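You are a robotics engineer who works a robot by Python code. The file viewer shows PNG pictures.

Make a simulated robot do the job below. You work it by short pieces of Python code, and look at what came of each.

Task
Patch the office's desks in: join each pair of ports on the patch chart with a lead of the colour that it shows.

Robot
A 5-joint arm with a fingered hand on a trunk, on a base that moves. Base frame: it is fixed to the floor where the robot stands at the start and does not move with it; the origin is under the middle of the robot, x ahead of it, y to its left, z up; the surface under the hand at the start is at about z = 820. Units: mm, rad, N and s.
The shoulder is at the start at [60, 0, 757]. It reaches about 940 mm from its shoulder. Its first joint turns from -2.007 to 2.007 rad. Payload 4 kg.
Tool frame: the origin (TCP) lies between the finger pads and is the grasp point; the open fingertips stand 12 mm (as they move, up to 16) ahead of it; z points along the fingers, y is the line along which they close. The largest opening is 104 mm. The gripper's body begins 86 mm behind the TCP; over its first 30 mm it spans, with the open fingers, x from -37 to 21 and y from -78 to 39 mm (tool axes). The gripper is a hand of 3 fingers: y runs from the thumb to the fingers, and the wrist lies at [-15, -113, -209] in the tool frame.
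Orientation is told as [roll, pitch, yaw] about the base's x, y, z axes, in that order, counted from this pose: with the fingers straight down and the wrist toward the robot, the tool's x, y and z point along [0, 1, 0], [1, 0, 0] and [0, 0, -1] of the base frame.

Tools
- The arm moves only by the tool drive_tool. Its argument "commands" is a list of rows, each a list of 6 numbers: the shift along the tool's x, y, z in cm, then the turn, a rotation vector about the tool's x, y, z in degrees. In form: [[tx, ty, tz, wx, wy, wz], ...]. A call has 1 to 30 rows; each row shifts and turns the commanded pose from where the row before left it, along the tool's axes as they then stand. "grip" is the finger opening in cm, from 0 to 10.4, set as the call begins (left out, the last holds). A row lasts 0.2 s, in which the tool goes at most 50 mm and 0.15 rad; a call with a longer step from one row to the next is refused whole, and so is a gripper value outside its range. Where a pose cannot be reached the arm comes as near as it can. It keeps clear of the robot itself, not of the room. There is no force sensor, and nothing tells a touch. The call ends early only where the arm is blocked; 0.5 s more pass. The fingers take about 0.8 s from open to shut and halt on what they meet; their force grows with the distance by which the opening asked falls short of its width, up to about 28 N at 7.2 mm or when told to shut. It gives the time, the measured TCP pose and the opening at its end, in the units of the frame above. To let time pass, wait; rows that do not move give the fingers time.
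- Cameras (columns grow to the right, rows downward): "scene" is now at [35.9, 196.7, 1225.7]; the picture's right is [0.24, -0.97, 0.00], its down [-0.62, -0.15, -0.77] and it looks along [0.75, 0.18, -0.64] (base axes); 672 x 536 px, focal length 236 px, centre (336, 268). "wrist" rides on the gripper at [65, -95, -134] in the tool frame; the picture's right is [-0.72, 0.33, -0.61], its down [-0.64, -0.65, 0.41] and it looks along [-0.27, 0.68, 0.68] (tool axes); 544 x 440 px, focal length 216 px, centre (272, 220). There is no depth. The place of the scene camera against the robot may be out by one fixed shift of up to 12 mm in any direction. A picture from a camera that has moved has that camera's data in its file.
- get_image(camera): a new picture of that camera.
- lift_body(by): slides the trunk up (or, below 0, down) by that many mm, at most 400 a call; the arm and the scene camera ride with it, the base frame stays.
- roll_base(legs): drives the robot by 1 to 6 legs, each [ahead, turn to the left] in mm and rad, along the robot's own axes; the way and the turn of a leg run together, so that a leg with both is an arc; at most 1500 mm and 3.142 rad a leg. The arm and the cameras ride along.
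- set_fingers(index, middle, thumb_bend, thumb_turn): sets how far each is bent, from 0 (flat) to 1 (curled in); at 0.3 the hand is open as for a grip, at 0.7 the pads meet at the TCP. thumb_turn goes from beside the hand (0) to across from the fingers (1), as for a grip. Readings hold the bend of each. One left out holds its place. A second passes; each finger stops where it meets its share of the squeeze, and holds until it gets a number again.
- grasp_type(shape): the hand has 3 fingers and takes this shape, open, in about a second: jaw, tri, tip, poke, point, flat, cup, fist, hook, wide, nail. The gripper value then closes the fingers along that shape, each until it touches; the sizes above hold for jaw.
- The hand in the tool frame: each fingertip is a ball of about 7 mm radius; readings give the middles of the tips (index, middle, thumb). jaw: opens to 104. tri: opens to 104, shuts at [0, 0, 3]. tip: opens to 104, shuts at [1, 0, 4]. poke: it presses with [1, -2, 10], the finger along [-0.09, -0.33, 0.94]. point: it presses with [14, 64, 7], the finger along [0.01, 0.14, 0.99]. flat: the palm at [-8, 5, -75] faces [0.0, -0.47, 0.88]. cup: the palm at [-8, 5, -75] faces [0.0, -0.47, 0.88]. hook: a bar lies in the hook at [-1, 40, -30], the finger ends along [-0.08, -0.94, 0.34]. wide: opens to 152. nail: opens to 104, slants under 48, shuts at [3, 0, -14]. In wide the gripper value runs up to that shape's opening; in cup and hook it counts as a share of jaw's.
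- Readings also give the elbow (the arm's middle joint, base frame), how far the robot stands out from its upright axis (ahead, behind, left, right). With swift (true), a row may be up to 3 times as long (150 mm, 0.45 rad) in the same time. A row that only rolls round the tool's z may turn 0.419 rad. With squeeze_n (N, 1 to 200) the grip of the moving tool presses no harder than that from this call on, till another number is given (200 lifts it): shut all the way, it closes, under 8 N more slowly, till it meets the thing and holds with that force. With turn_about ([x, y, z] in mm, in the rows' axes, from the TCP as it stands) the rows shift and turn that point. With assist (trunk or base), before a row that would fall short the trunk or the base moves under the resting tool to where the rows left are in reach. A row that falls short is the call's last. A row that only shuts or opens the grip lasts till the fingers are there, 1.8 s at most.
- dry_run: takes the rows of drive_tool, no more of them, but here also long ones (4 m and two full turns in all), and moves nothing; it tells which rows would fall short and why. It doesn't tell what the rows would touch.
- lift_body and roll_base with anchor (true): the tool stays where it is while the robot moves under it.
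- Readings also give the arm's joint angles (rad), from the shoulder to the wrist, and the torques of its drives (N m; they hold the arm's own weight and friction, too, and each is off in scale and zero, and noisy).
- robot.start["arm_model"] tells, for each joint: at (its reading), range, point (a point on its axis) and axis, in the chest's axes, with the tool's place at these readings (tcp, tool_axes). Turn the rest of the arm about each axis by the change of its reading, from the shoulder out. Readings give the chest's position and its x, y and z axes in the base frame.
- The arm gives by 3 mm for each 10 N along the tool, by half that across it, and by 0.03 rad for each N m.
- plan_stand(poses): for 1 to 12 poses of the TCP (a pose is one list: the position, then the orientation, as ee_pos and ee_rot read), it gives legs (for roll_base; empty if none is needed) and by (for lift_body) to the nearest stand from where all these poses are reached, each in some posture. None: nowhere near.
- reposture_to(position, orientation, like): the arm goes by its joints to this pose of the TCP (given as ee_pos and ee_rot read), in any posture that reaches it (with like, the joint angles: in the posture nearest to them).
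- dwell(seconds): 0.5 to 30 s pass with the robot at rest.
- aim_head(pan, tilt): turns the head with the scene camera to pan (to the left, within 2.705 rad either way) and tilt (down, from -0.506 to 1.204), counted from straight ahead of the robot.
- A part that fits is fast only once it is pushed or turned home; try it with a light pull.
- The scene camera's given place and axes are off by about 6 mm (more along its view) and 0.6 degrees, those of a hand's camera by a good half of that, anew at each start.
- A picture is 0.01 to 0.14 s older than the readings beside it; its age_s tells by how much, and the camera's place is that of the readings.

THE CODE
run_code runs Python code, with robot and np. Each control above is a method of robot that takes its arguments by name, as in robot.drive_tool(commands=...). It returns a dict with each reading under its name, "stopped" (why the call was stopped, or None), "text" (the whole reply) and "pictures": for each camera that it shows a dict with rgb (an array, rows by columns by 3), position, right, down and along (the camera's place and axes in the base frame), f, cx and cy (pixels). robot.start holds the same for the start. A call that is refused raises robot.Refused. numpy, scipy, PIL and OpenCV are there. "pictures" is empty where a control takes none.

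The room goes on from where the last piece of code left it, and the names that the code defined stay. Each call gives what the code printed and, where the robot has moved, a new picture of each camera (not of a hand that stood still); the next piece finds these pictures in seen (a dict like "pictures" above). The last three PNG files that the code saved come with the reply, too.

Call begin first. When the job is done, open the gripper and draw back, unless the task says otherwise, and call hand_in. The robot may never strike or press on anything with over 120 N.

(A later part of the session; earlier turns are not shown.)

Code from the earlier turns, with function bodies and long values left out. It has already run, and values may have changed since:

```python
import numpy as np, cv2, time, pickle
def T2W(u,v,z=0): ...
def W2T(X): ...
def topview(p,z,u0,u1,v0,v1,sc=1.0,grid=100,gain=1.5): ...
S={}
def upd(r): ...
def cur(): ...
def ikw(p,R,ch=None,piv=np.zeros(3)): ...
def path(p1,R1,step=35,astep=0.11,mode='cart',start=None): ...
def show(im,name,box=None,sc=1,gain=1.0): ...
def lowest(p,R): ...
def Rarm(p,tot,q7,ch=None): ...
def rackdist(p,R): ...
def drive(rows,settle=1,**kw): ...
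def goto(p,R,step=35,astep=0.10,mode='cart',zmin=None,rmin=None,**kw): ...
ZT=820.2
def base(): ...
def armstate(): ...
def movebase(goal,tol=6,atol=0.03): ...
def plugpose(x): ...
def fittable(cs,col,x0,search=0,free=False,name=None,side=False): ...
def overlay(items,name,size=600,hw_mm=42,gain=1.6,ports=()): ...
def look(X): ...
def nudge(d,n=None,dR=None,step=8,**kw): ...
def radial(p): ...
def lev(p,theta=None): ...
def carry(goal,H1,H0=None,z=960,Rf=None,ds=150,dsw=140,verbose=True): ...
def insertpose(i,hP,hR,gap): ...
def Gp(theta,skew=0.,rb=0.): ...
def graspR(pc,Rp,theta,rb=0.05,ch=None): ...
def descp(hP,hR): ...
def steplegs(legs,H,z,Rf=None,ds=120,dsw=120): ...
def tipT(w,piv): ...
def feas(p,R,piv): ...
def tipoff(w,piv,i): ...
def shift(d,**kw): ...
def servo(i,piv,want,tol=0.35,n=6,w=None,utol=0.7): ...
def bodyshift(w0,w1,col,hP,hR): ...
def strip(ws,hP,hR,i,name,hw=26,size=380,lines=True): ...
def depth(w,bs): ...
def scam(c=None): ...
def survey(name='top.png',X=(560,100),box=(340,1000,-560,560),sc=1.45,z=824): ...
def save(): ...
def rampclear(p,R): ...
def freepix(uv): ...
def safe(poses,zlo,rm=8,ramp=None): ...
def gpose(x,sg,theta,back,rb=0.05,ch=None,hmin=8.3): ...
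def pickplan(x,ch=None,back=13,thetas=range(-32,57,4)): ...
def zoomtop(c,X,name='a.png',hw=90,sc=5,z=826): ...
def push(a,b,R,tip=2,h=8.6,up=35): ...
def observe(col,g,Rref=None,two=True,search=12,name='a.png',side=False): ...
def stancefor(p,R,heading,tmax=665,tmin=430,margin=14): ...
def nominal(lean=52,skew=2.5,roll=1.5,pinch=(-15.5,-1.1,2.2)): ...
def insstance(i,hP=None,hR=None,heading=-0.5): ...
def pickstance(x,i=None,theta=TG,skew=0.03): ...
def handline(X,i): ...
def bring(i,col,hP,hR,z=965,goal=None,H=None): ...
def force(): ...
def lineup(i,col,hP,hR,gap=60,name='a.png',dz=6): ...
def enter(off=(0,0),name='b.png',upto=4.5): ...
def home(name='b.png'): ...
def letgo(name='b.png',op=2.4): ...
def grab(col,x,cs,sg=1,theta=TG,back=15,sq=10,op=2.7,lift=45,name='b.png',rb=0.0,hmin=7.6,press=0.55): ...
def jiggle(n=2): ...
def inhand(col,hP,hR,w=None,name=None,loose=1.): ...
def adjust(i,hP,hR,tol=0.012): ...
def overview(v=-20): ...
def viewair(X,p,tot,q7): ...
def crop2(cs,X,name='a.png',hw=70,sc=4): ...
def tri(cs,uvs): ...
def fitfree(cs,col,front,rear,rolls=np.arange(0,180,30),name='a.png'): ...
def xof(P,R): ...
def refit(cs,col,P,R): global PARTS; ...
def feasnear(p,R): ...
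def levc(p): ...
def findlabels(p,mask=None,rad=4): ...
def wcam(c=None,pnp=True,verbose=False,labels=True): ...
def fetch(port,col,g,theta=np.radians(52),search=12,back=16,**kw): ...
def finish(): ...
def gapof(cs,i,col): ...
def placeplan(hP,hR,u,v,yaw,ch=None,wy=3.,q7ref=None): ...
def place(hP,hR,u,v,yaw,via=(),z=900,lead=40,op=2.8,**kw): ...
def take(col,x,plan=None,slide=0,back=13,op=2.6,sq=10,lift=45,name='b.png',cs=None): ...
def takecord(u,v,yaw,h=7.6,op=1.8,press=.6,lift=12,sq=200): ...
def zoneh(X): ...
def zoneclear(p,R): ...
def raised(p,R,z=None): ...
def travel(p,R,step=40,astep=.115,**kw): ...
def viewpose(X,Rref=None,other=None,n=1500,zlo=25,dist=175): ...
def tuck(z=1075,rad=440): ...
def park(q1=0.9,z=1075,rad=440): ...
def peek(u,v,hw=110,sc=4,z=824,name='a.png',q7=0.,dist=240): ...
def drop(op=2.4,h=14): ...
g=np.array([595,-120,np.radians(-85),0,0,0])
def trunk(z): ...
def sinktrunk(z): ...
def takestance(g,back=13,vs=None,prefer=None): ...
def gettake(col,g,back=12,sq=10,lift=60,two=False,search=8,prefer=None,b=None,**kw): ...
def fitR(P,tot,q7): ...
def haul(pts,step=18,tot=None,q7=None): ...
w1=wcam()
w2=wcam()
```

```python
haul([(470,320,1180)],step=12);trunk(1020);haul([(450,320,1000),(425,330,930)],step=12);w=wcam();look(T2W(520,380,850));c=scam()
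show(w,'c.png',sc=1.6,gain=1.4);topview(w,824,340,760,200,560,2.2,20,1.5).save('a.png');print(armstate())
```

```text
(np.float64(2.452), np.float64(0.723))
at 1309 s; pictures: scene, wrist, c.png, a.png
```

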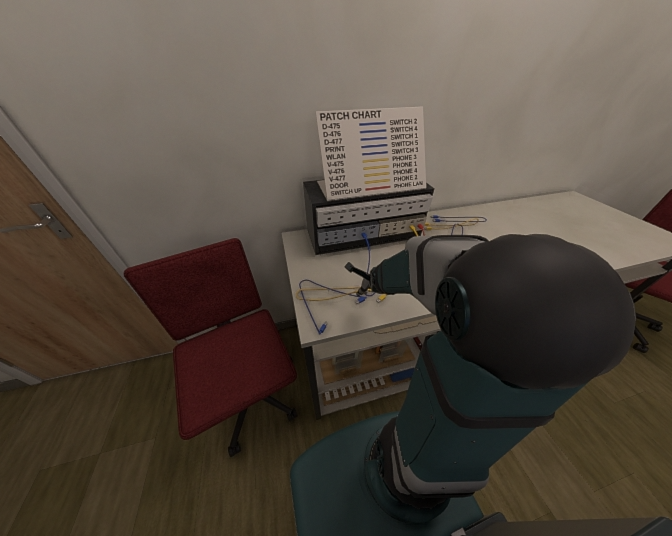

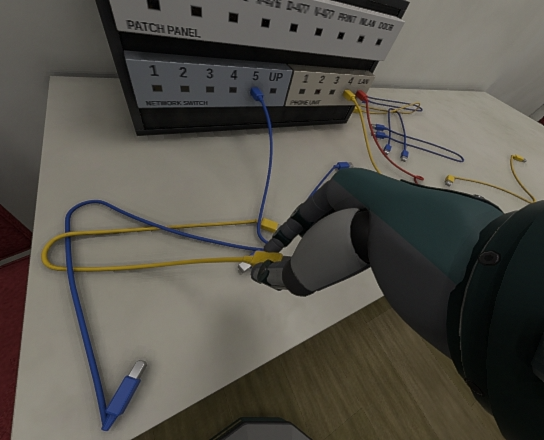

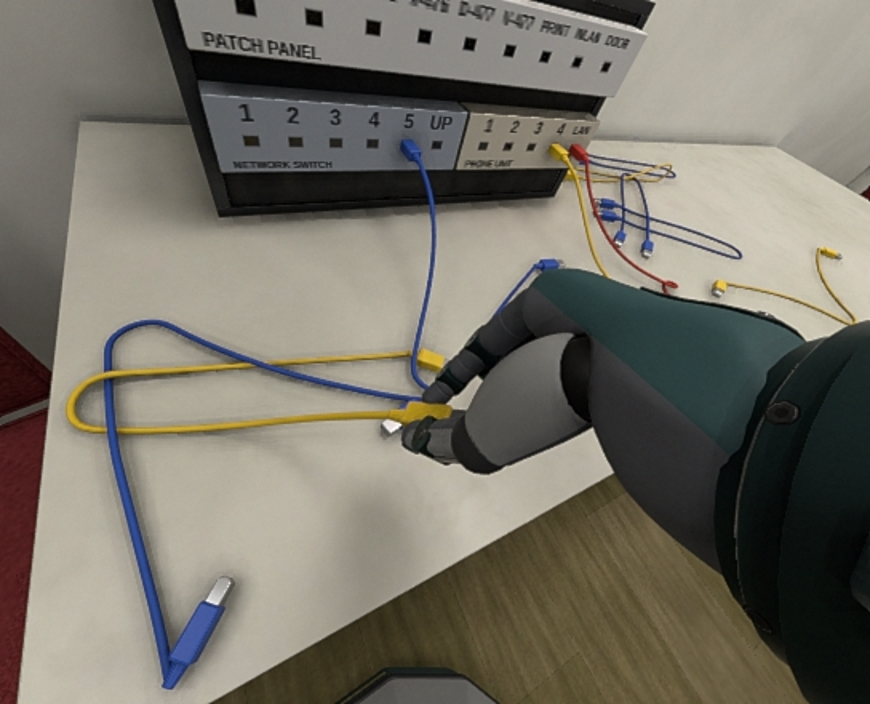

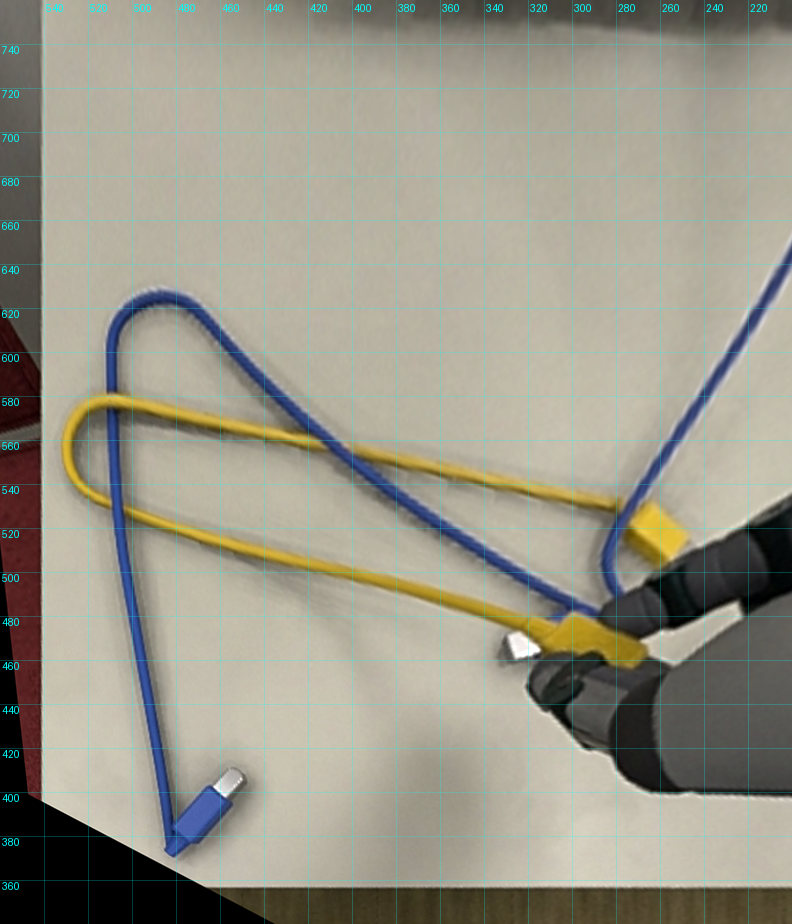

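```python
haul([(412,315,870)],step=12);print(lowest(*cur()));drop(h=12);trunk(1000) if 0 else None
tuck();trunk(975);w=peek(500,390,hw=160,sc=3)
```

```text
(np.float64(853.2474128132349), 0)
at 1324 s; pictures: scene, wrist, a.png
```

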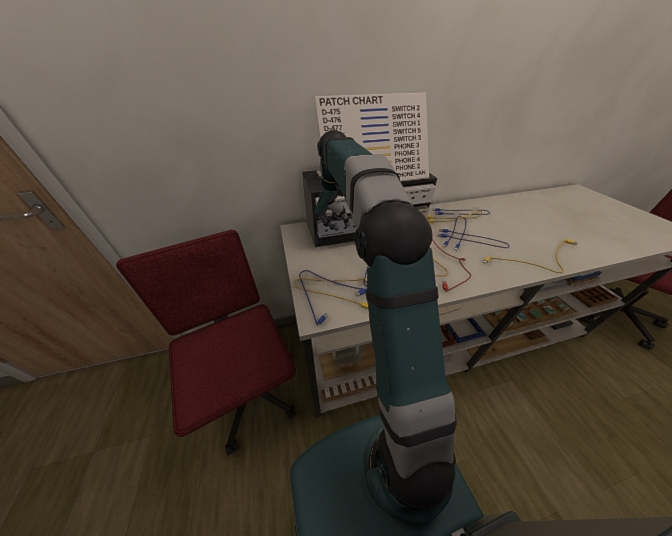

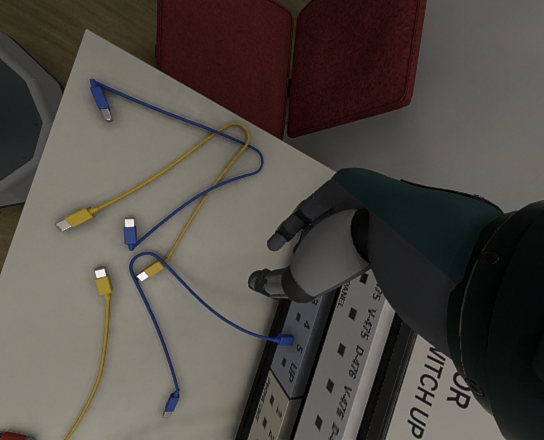

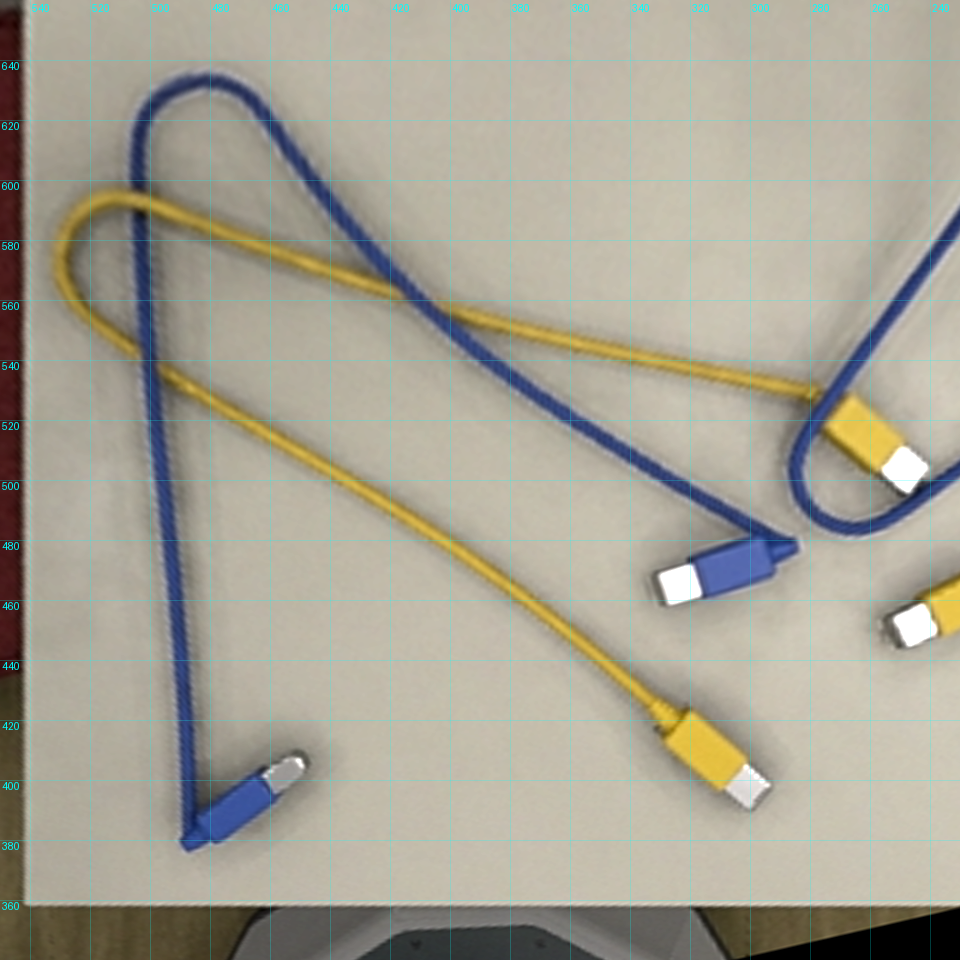

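```python
hP,hR=gettake('b',[467,319,np.radians(104)],back=8,b=np.array([-30,230,0.2]),op=2.2,search=5);print(armstate())
haul([(540,330,930),(640,370,980)],step=14);w1=wcam();print(rackdist(*cur()));look(T2W(560,420,850))
show(w1,'c.png',sc=1.6,gain=1.4)
```

```text
stand [-30.  230.    0.2]
plug [467.1 318.9] yaw 109.3 lift 0.0 pitch 0.0 roll 0.0 rms 0.17
take sg 1 lean -8 skew -2
off [-0.55  -0.371  1.818] wrist 0.54
opening 14.0
opening 14.0
(np.float64(2.482), np.float64(-0.229))
(np.float64(57.10357760937745), 3)
at 1353 s; pictures: scene, wrist, a.png, b.png, c.png
```

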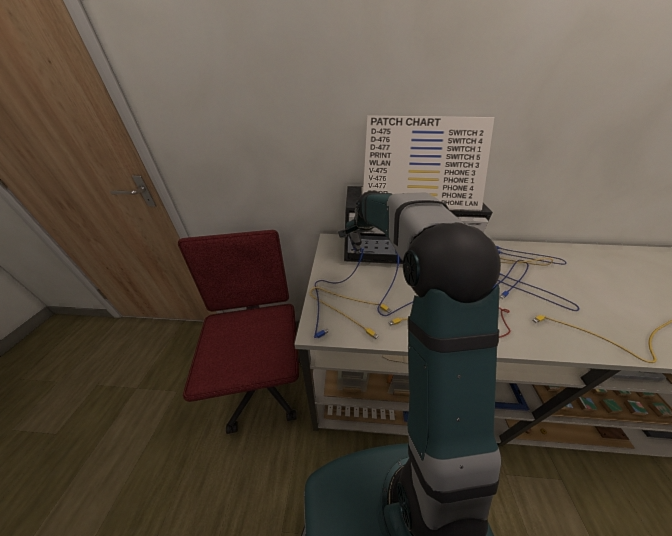

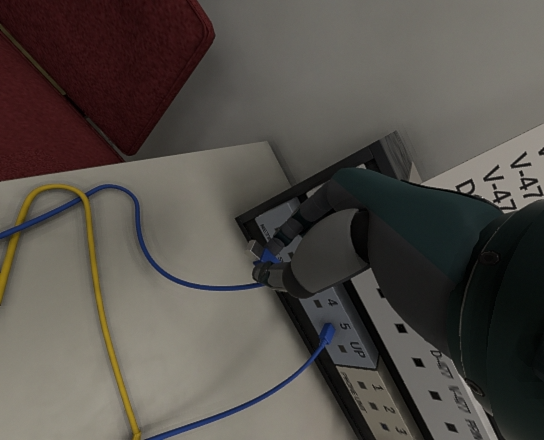

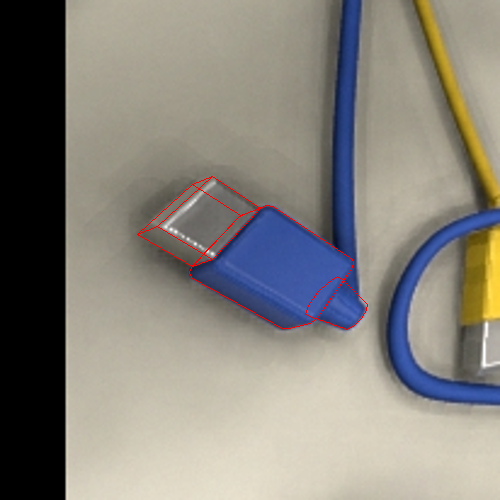

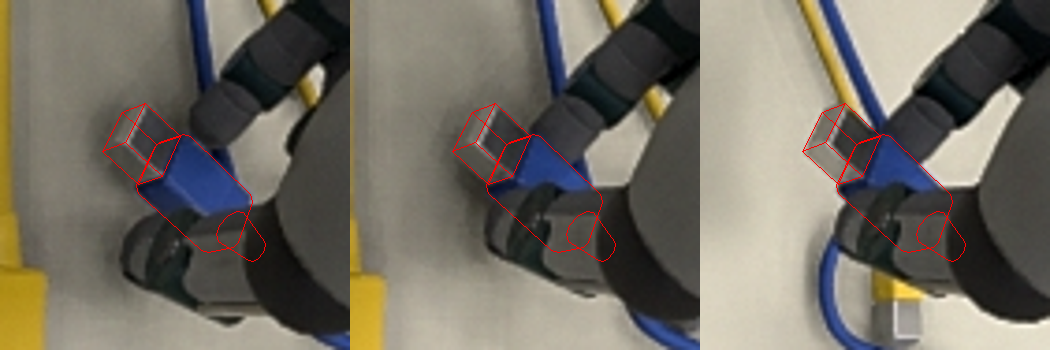

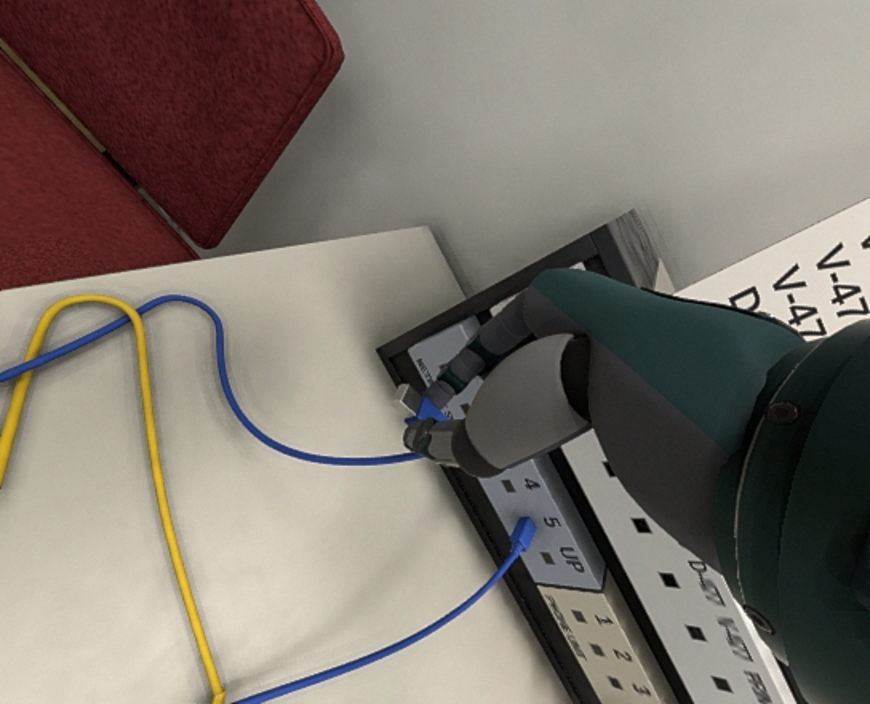

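```python
haul([(665,340,1040)],step=12);ws=[wcam()]
for z in(1075,1175,1255): trunk(z);ws.append(wcam())
look(T2W(560,420,900));print(W2T(cur()[0]))
show(np.vstack([np.hstack([w['rgb'] for w in ws[k:k+2]]) for k in(0,2)]),'c.png',gain=1.4)
```

```text
[ 663.587  339.96  1319.8  ]
at 1361 s; pictures: scene, wrist, c.png
```

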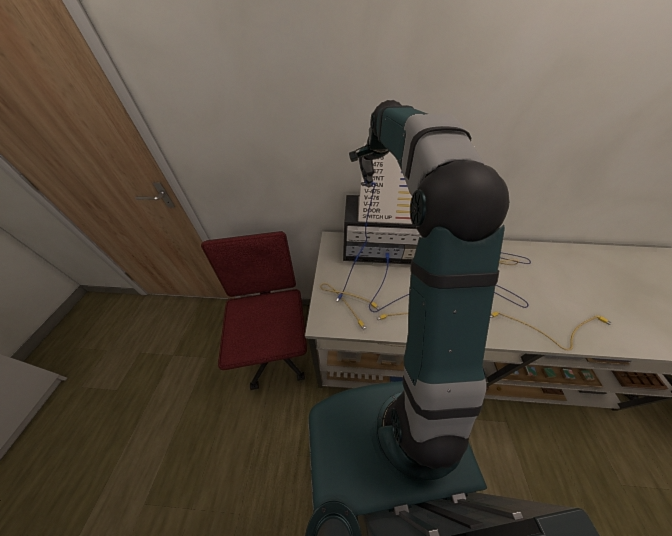

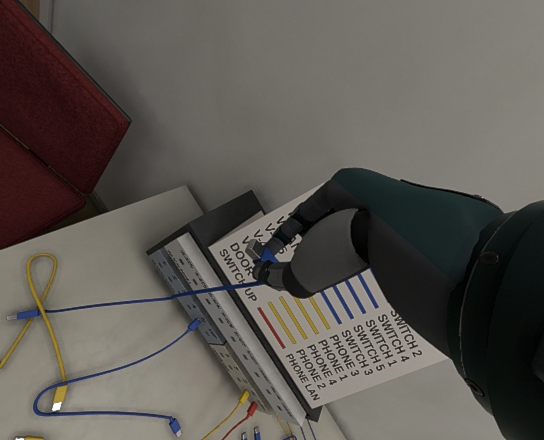

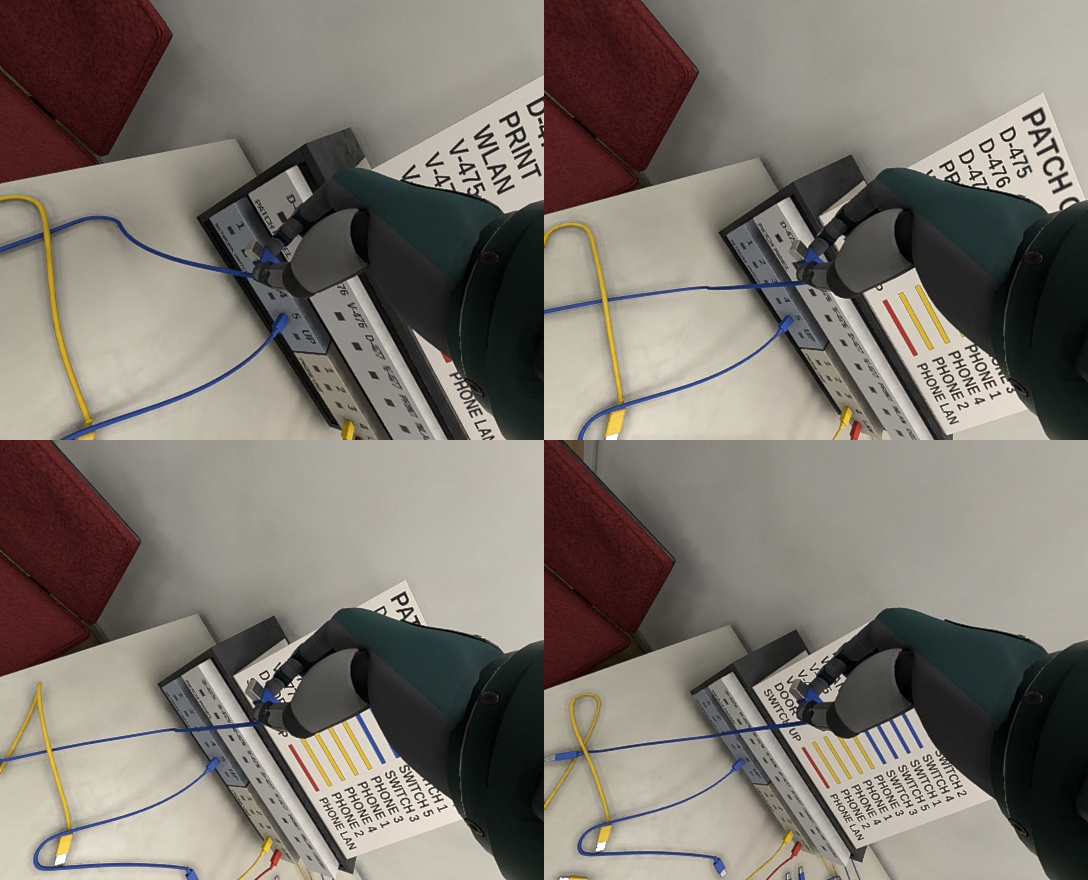

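```python
haul([(620,365,1360),(600,375,1395)],step=7);ws=[wcam()];haul([(595,375,1430)],step=7);upd(robot.dwell(seconds=1.5));ws.append(wcam());c=scam()
show(np.hstack([w['rgb'] for w in ws]),'c.png',gain=1.4);crop2([c],T2W(560,420,900),'b.png',hw=70,sc=6)
```

```text
at 1369 s; pictures: scene, wrist, c.png, b.png
```

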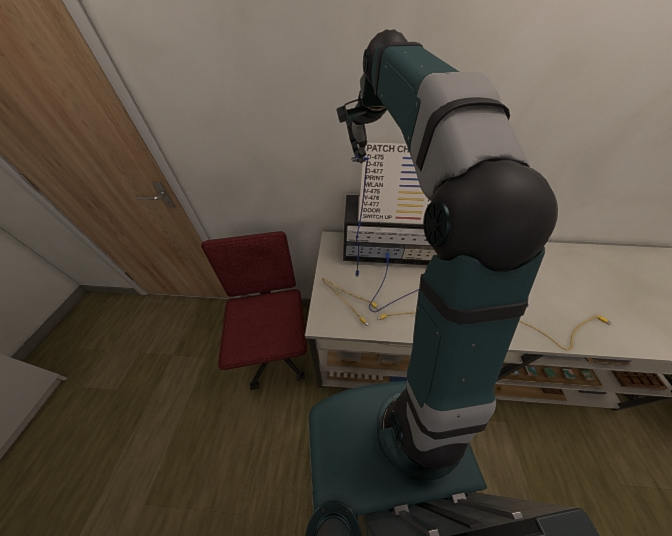

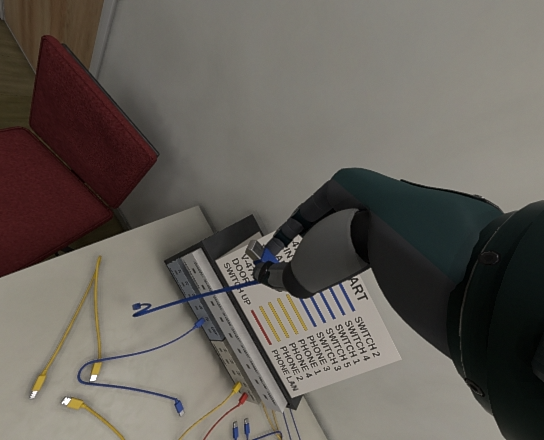

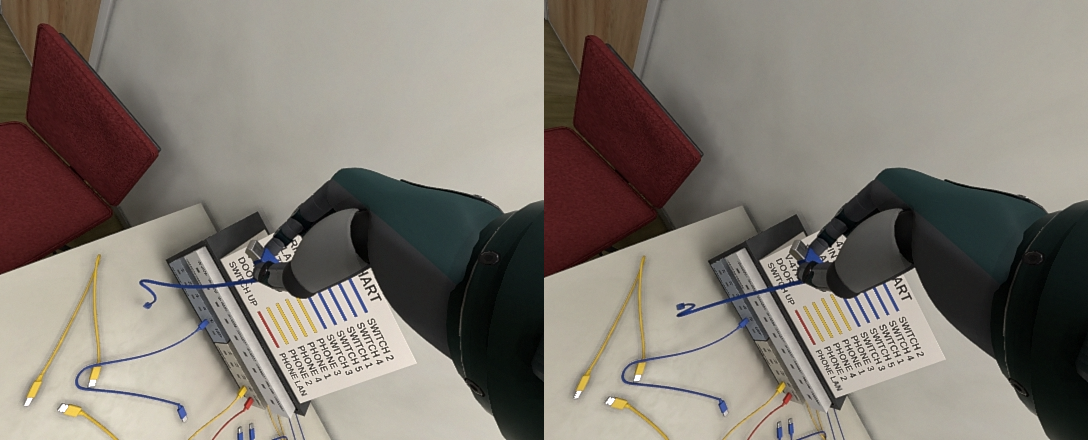

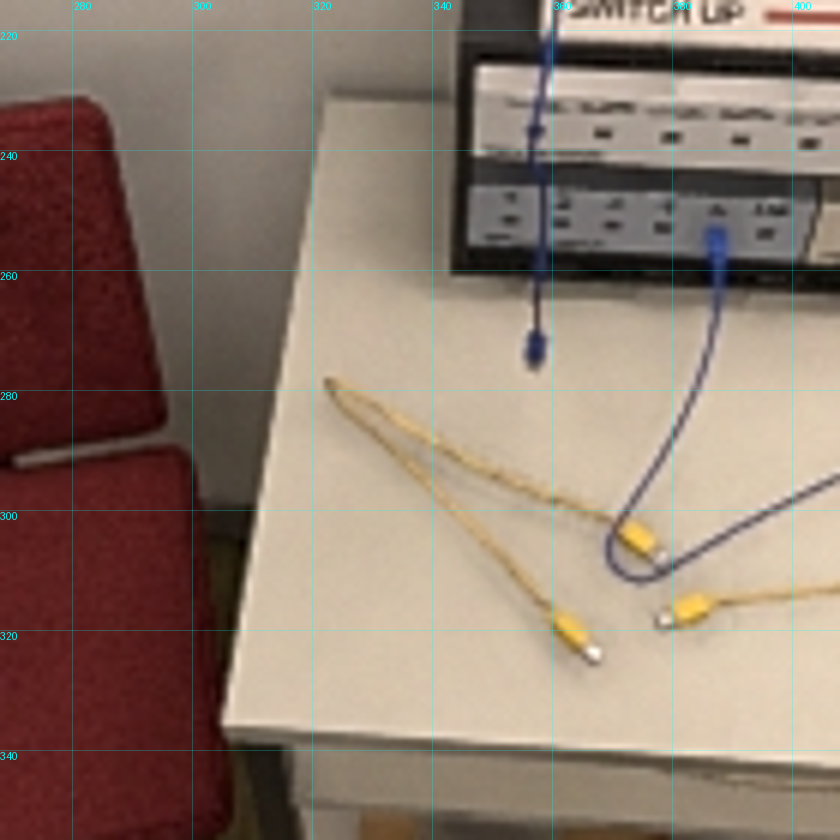

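```python
tq=armstate();Rf=lambda p: fitR(p,*tq)
haul([(520,330,1430)],step=12)
carry(np.array([15,-800,0.]),(560,-640),(520,300),z=1430,Rf=Rf,ds=260,dsw=220);print(base(),S['opening'])
haul([(700,-620,1430)],step=14);sinktrunk(1200);upd(robot.dwell(seconds=2))
haul([(700,-625,1365),(695,-670,1320),(680,-770,1240)],step=14);trunk(1090);haul([(660,-900,1030),(640,-1030,930),(630,-1080,860)],step=16);print(lowest(*cur()));drop(h=13)
tuck();trunk(975);park(0.9);c=survey(X=(600,-650),box=(330,1000,-1250,50),sc=1.2)
```

```text
legs [[0.0, 1.22], [-1044.63, 0.0], [0.0, -1.42], [200.0, 0.0]]
[  15.503 -795.627    0.008] 13.9
(np.float64(848.5585818005923), 0)
at 1453 s; pictures: scene, wrist, top.png
```

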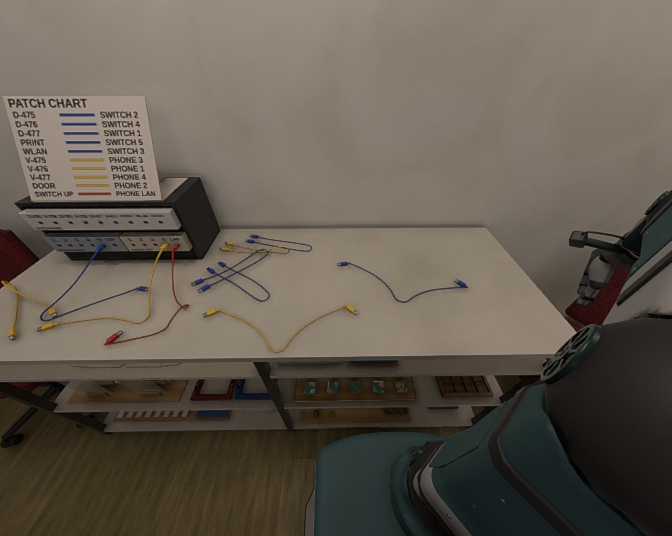

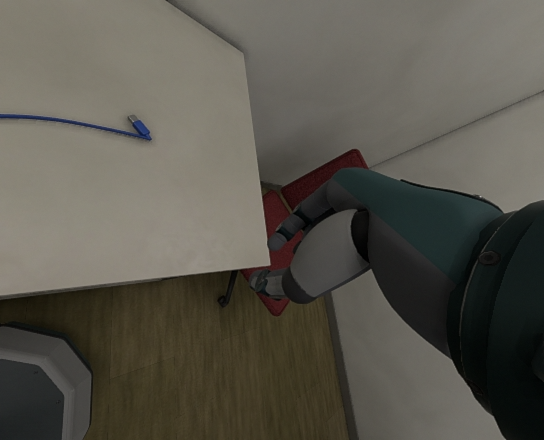

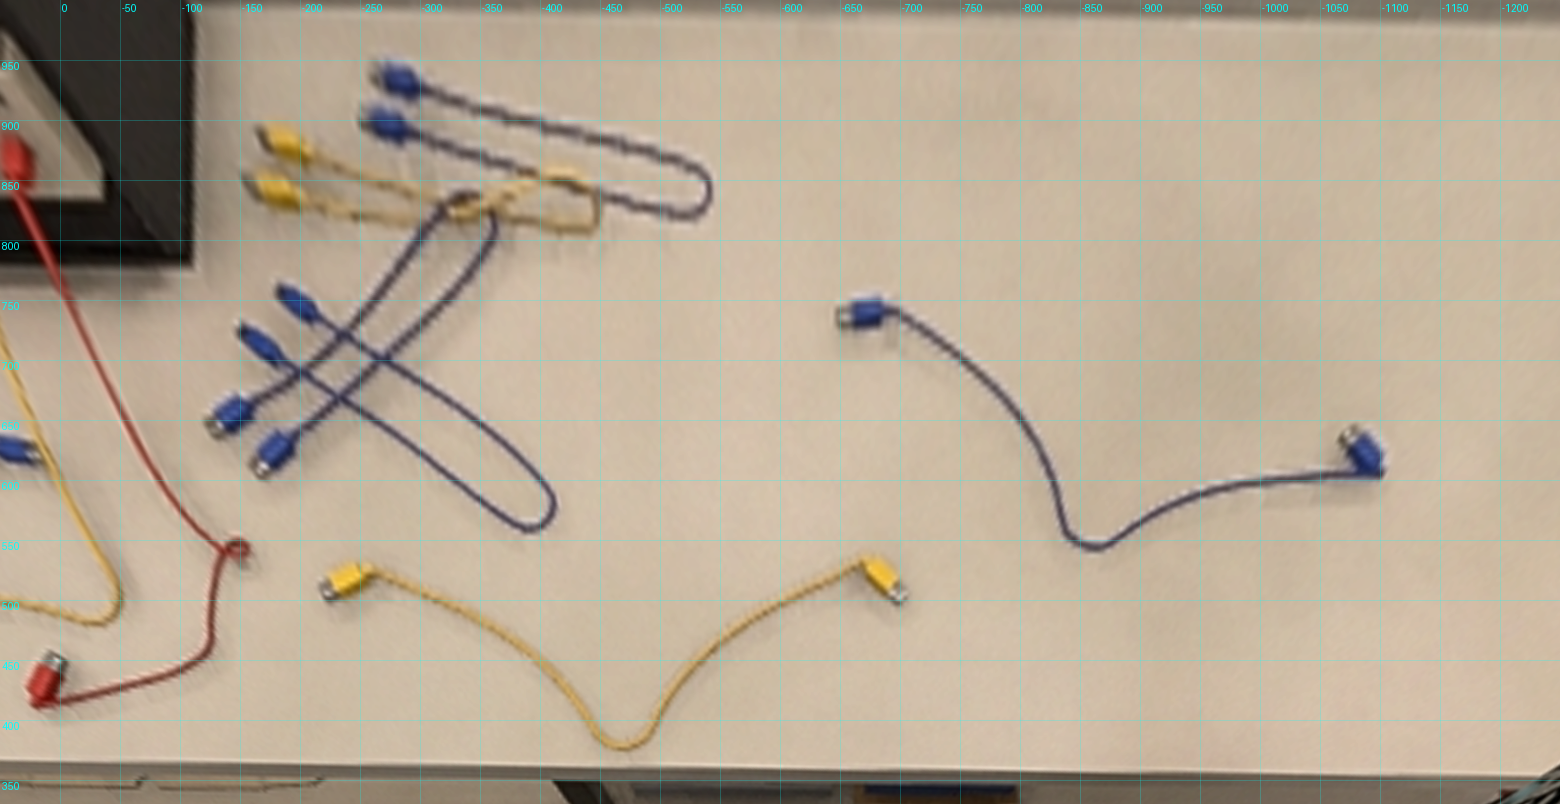

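```python
hP,hR=gettake('b',[615,22,np.radians(-95)],back=12,b=np.array([0,110,0.]),search=10);print(armstate())
haul([(620,100,980),(630,200,1040),(640,300,1020),(650,380,950)],step=14);w1=wcam();look(T2W(560,320,850))
show(w1,'c.png',sc=1.6,gain=1.4)
```

```text
stand [  0. 110.   0.]
plug [609.   23.5] yaw -95.9 lift 0.0 pitch 0.0 roll 0.0 rms 0.10
take sg -1 lean 0 skew -3
off [1.256 0.038 0.033] wrist 0.16
opening 14.4
opening 14.3
(np.float64(2.5), np.float64(0.005))
at 1494 s; pictures: scene, wrist, a.png, b.png, c.png
```

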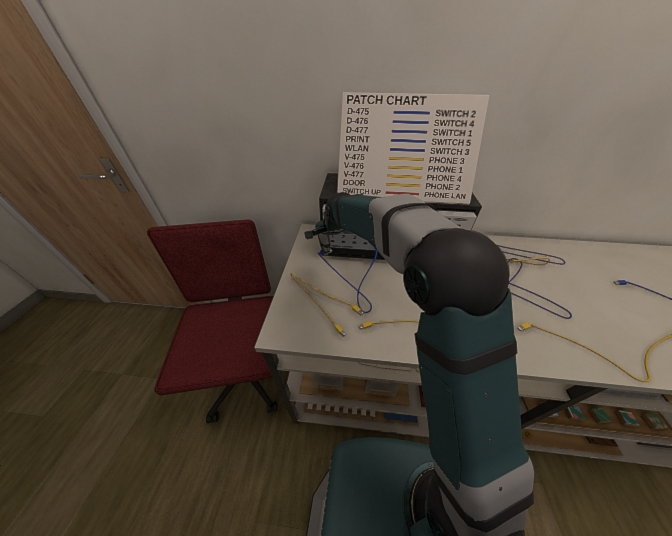

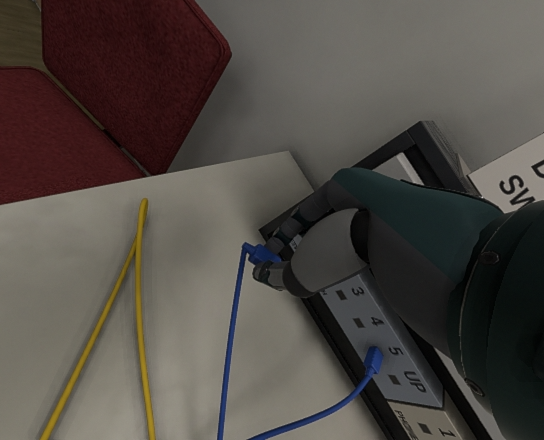

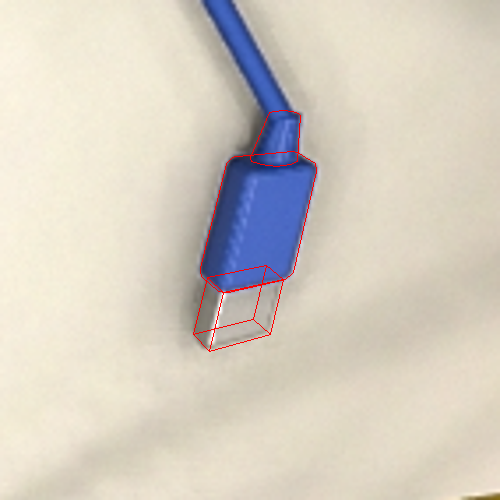

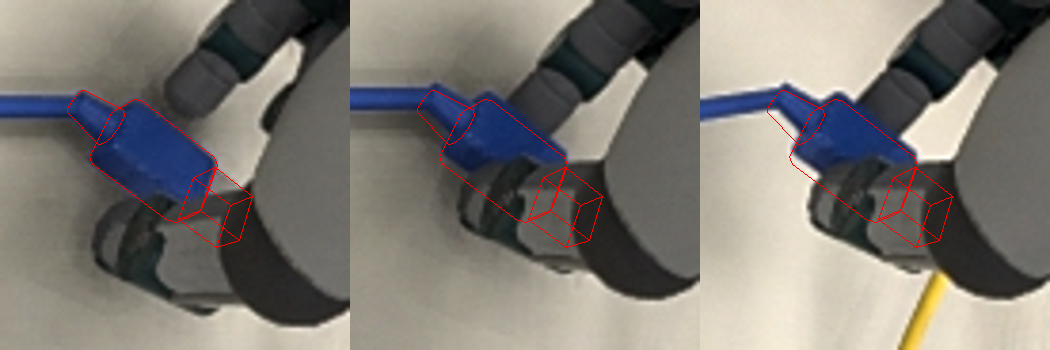

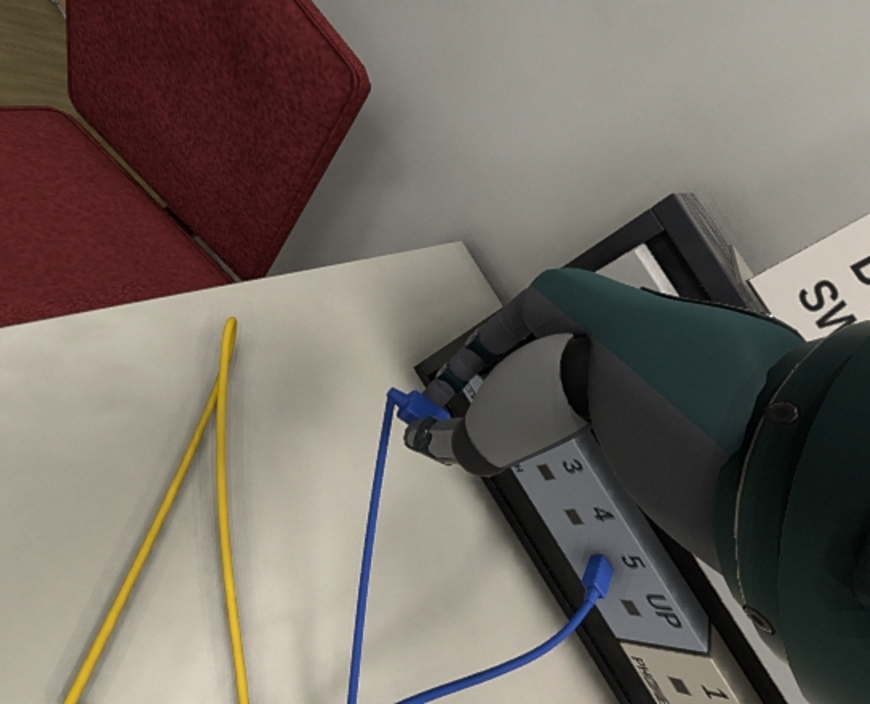

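```python
haul([(650,405,865)],step=12);drop(h=12);tuck();park(0.9);c=survey()
```

```text
goto off by [-4.97   1.605 -0.9  ] 0.008
at 1507 s; pictures: scene, wrist, top.png
```

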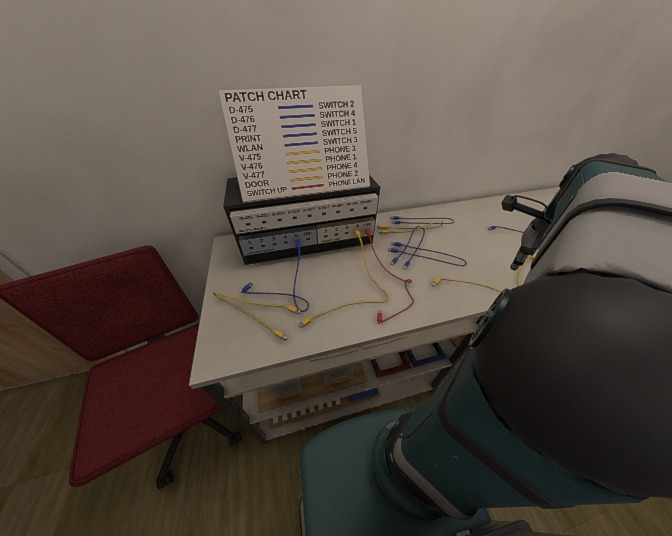

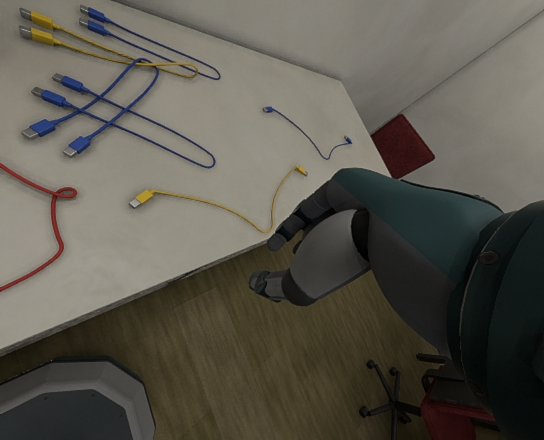

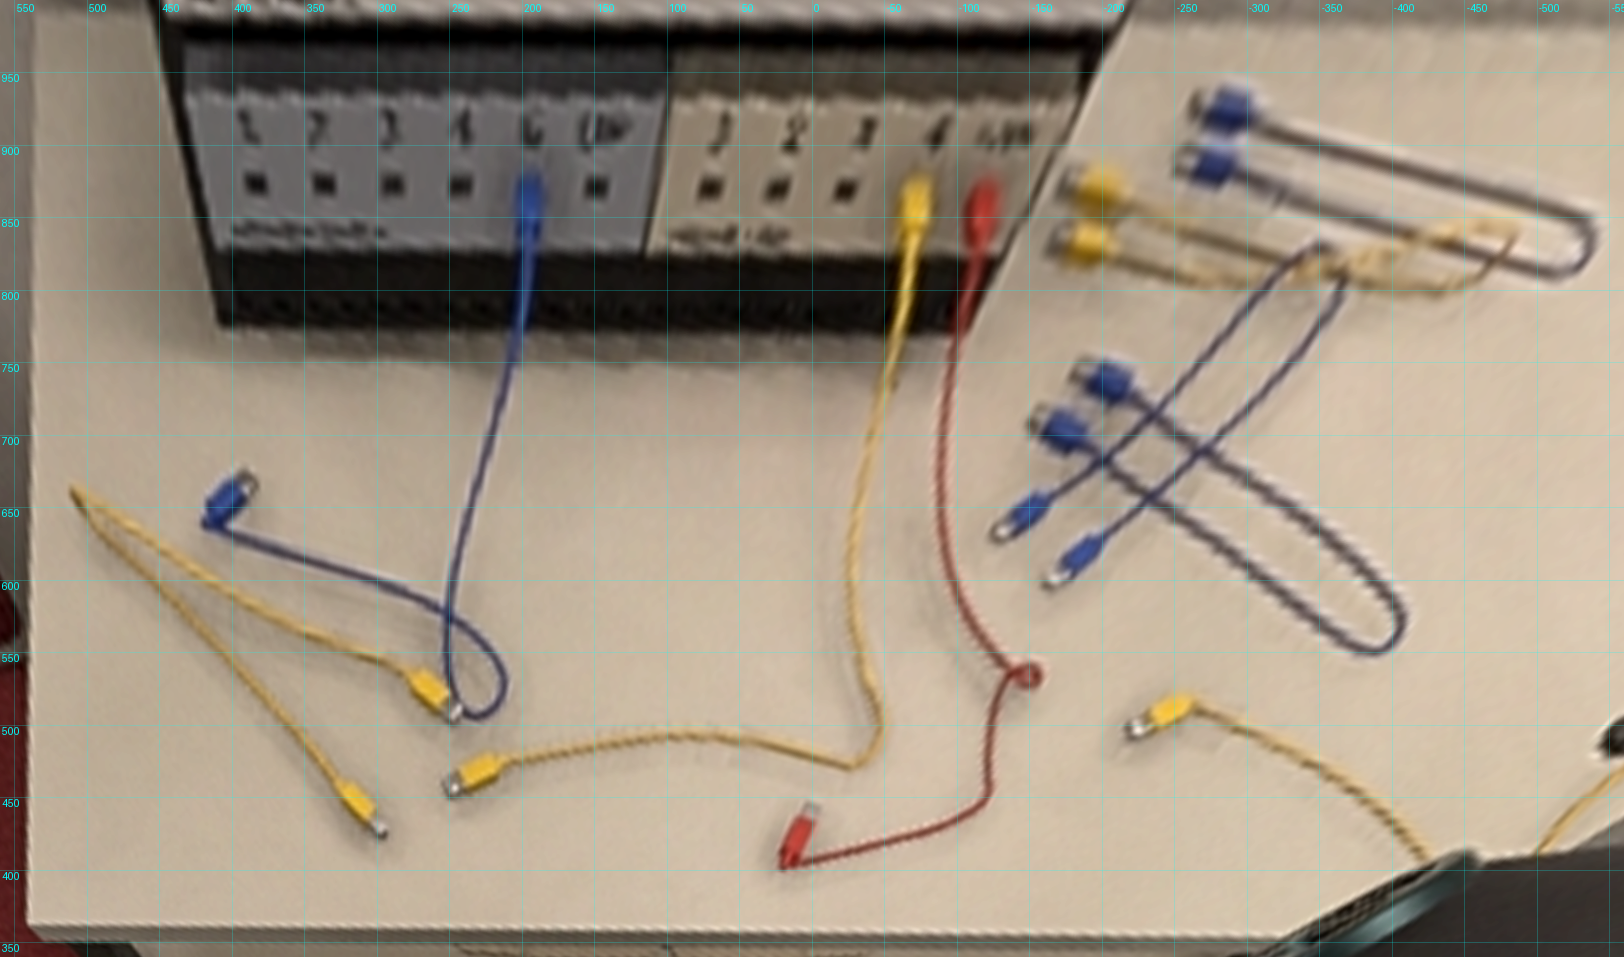

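```python
def nv(a): return np.array([np.cos(a),np.sin(a)])
def pushpath(pts,tot=2.22,q7=0.,tip=2,h=8.4,up=32,op=4.0):
    drive([[0]*6],grip=op,squeeze_n=200);t=np.array(S['fingertips'][tip])
    def at(X,z):
        P=T2W(X[0],X[1],z);Rr=Rarm(P,tot,q7)
        for _ in range(3): Rr=Rarm(P-Rr@t,tot,q7)
        return P-Rr@t,Rr
    travel(*at(pts[0],ZT+up));w=wcam();t6=S['joint torques'][5];p,Rr=at(pts[0],ZT+h+6);nudge(p-w['tp'],step=8);w=wcam();t6=min(t6,S['joint torques'][5])
    nudge(at(pts[0],ZT+h)[0]-w['tp'],step=4);w=wcam();dt=S['joint torques'][5]-t6
    if dt>.35: nudge([0,0,min(dt*1.5,2)],step=4);w=wcam()
    print('tip at',W2T(w['tp']+w['tR']@t),'wrist %.2f'%dt)
    p0,R0_=cur();e=p0-w['tp'];e[2]=p0[2]-at(pts[0],ZT+h)[0][2];st=(p0,ikw(p0,R0_)[2]);rows=[]
    for X in pts[1:]:
        p,Rr=at(X,ZT+h);r_,ps=path(p+e,Rr,step=6,start=st);rows+=r_;st=ps[-1]
    drive(rows);w2=wcam();nudge([0,0,up],step=12);return w,w2
def turnplug(col,x,yaw1,rho=31,**kw):
    y0=x[2];sg=np.sign(yaw1-y0);piv=x[:2]-36*nv(y0);n=max(2,int(abs(yaw1-y0)/.2)+1)
    pts=[piv+rho*nv(y0)-sg*20*nv(y0+np.pi/2)]+[piv+rho*nv(a)-sg*14.5*nv(a+np.pi/2) for a in np.linspace(y0,yaw1,n)[1:]]
    pts.append(pts[-1]-sg*5*nv(yaw1+np.pi/2))
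    w,w2=pushpath(pts,**kw);w3=wcam();X=T2W(*piv,826)
    show(np.hstack([np.array(topview(c,826,piv[0]-70,piv[0]+70,piv[1]-70,piv[1]+70,3.2,20,1.5)) for c in(w,w2,w3)]),'b.png')
    return np.r_[piv+36*nv(yaw1),yaw1]
movebase(np.array([-70,100,-0.2]))
g=np.array([437,5,np.radians(-25),0,0,0]);x,cs=observe('r',g,Rref=Rarm(T2W(437,5,860),2.3,0),two=False)
g=turnplug('r',x,np.radians(30));print(g)
```

```text
plug [429.1   4.7] yaw -25.7 lift 0.0 pitch 0.0 roll 0.0 rms 0.21
tip at [415.663 -11.142 831.218] wrist 0.69
[427.787  38.321   0.524]
at 1523 s; pictures: scene, wrist, a.png, b.png
```

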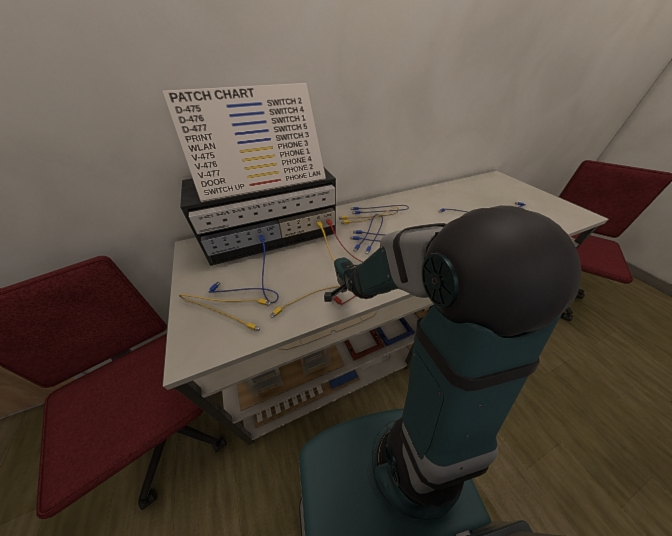

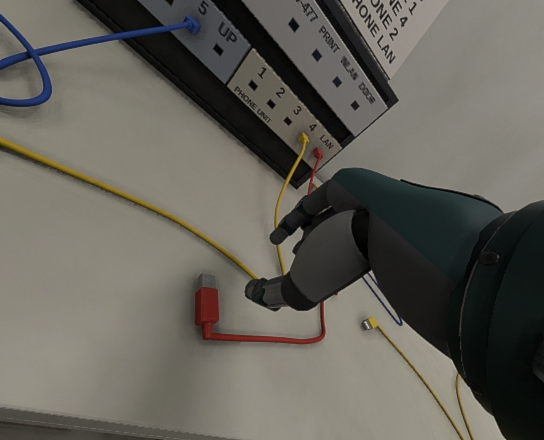

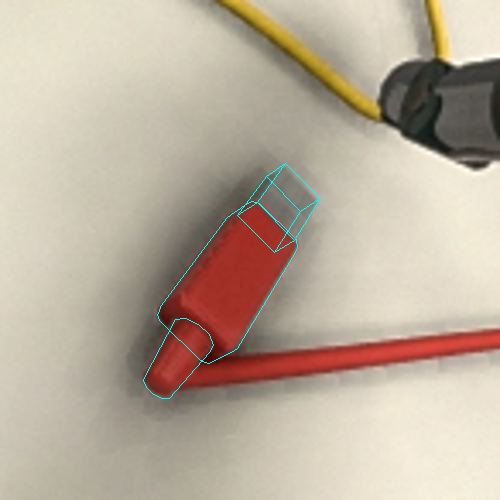

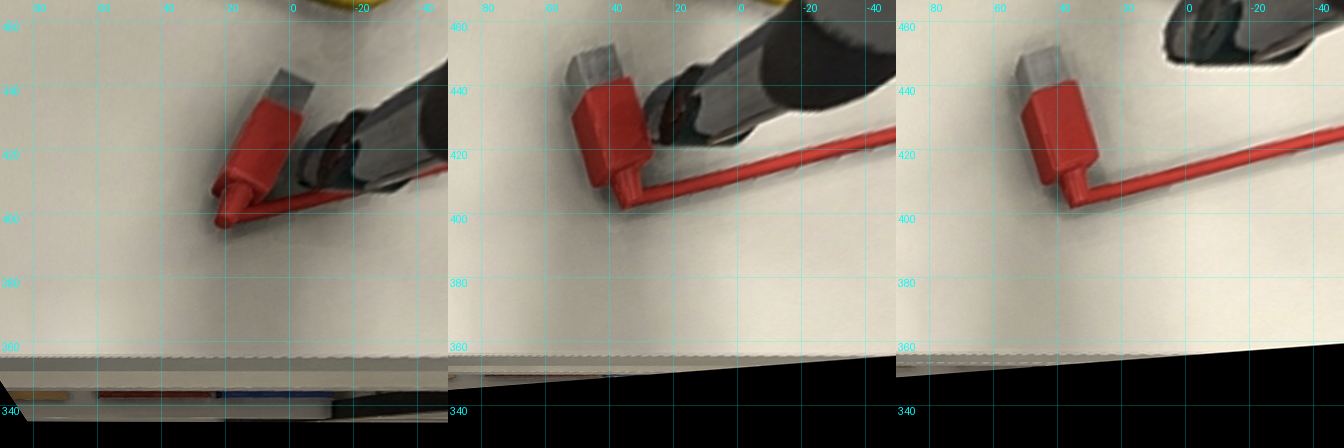

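```python
def rolltest(cs,col,x):
    out=[]
    for r0,lift in((0,0),(np.pi/2,1.55),(.7,3),(-.7,3)):
        y=np.r_[x[:3],lift,0,r0];y,q=fittable(cs,col,y,free=True);out.append((q,y))
    out.sort(key=lambda o:o[0]);print([(round(q,3),round(np.degrees(y[5]))) for q,y in out]);return out[0][1]
x,cs=observe('r',np.array([437,43,.26]),Rref=Rarm(T2W(437,40,860),2.3,0.6),two=True)
x=rolltest(cs,'r',x);print(x);overlay([(c,)+plugpose(x) for c in cs],'a.png',size=500,hw_mm=40);
```

```text
plug [437.1  42.8] yaw 16.5 lift -0.1 pitch -1.3 roll -2.8 rms 0.17
[(np.float64(0.167), -3), (np.float64(0.179), -3), (np.float64(0.213), 103), (np.float64(0.219), -20)]
[437.086  42.835   0.287  -0.062  -0.022  -0.05 ]
at 1530 s; pictures: scene, wrist, a.png
```

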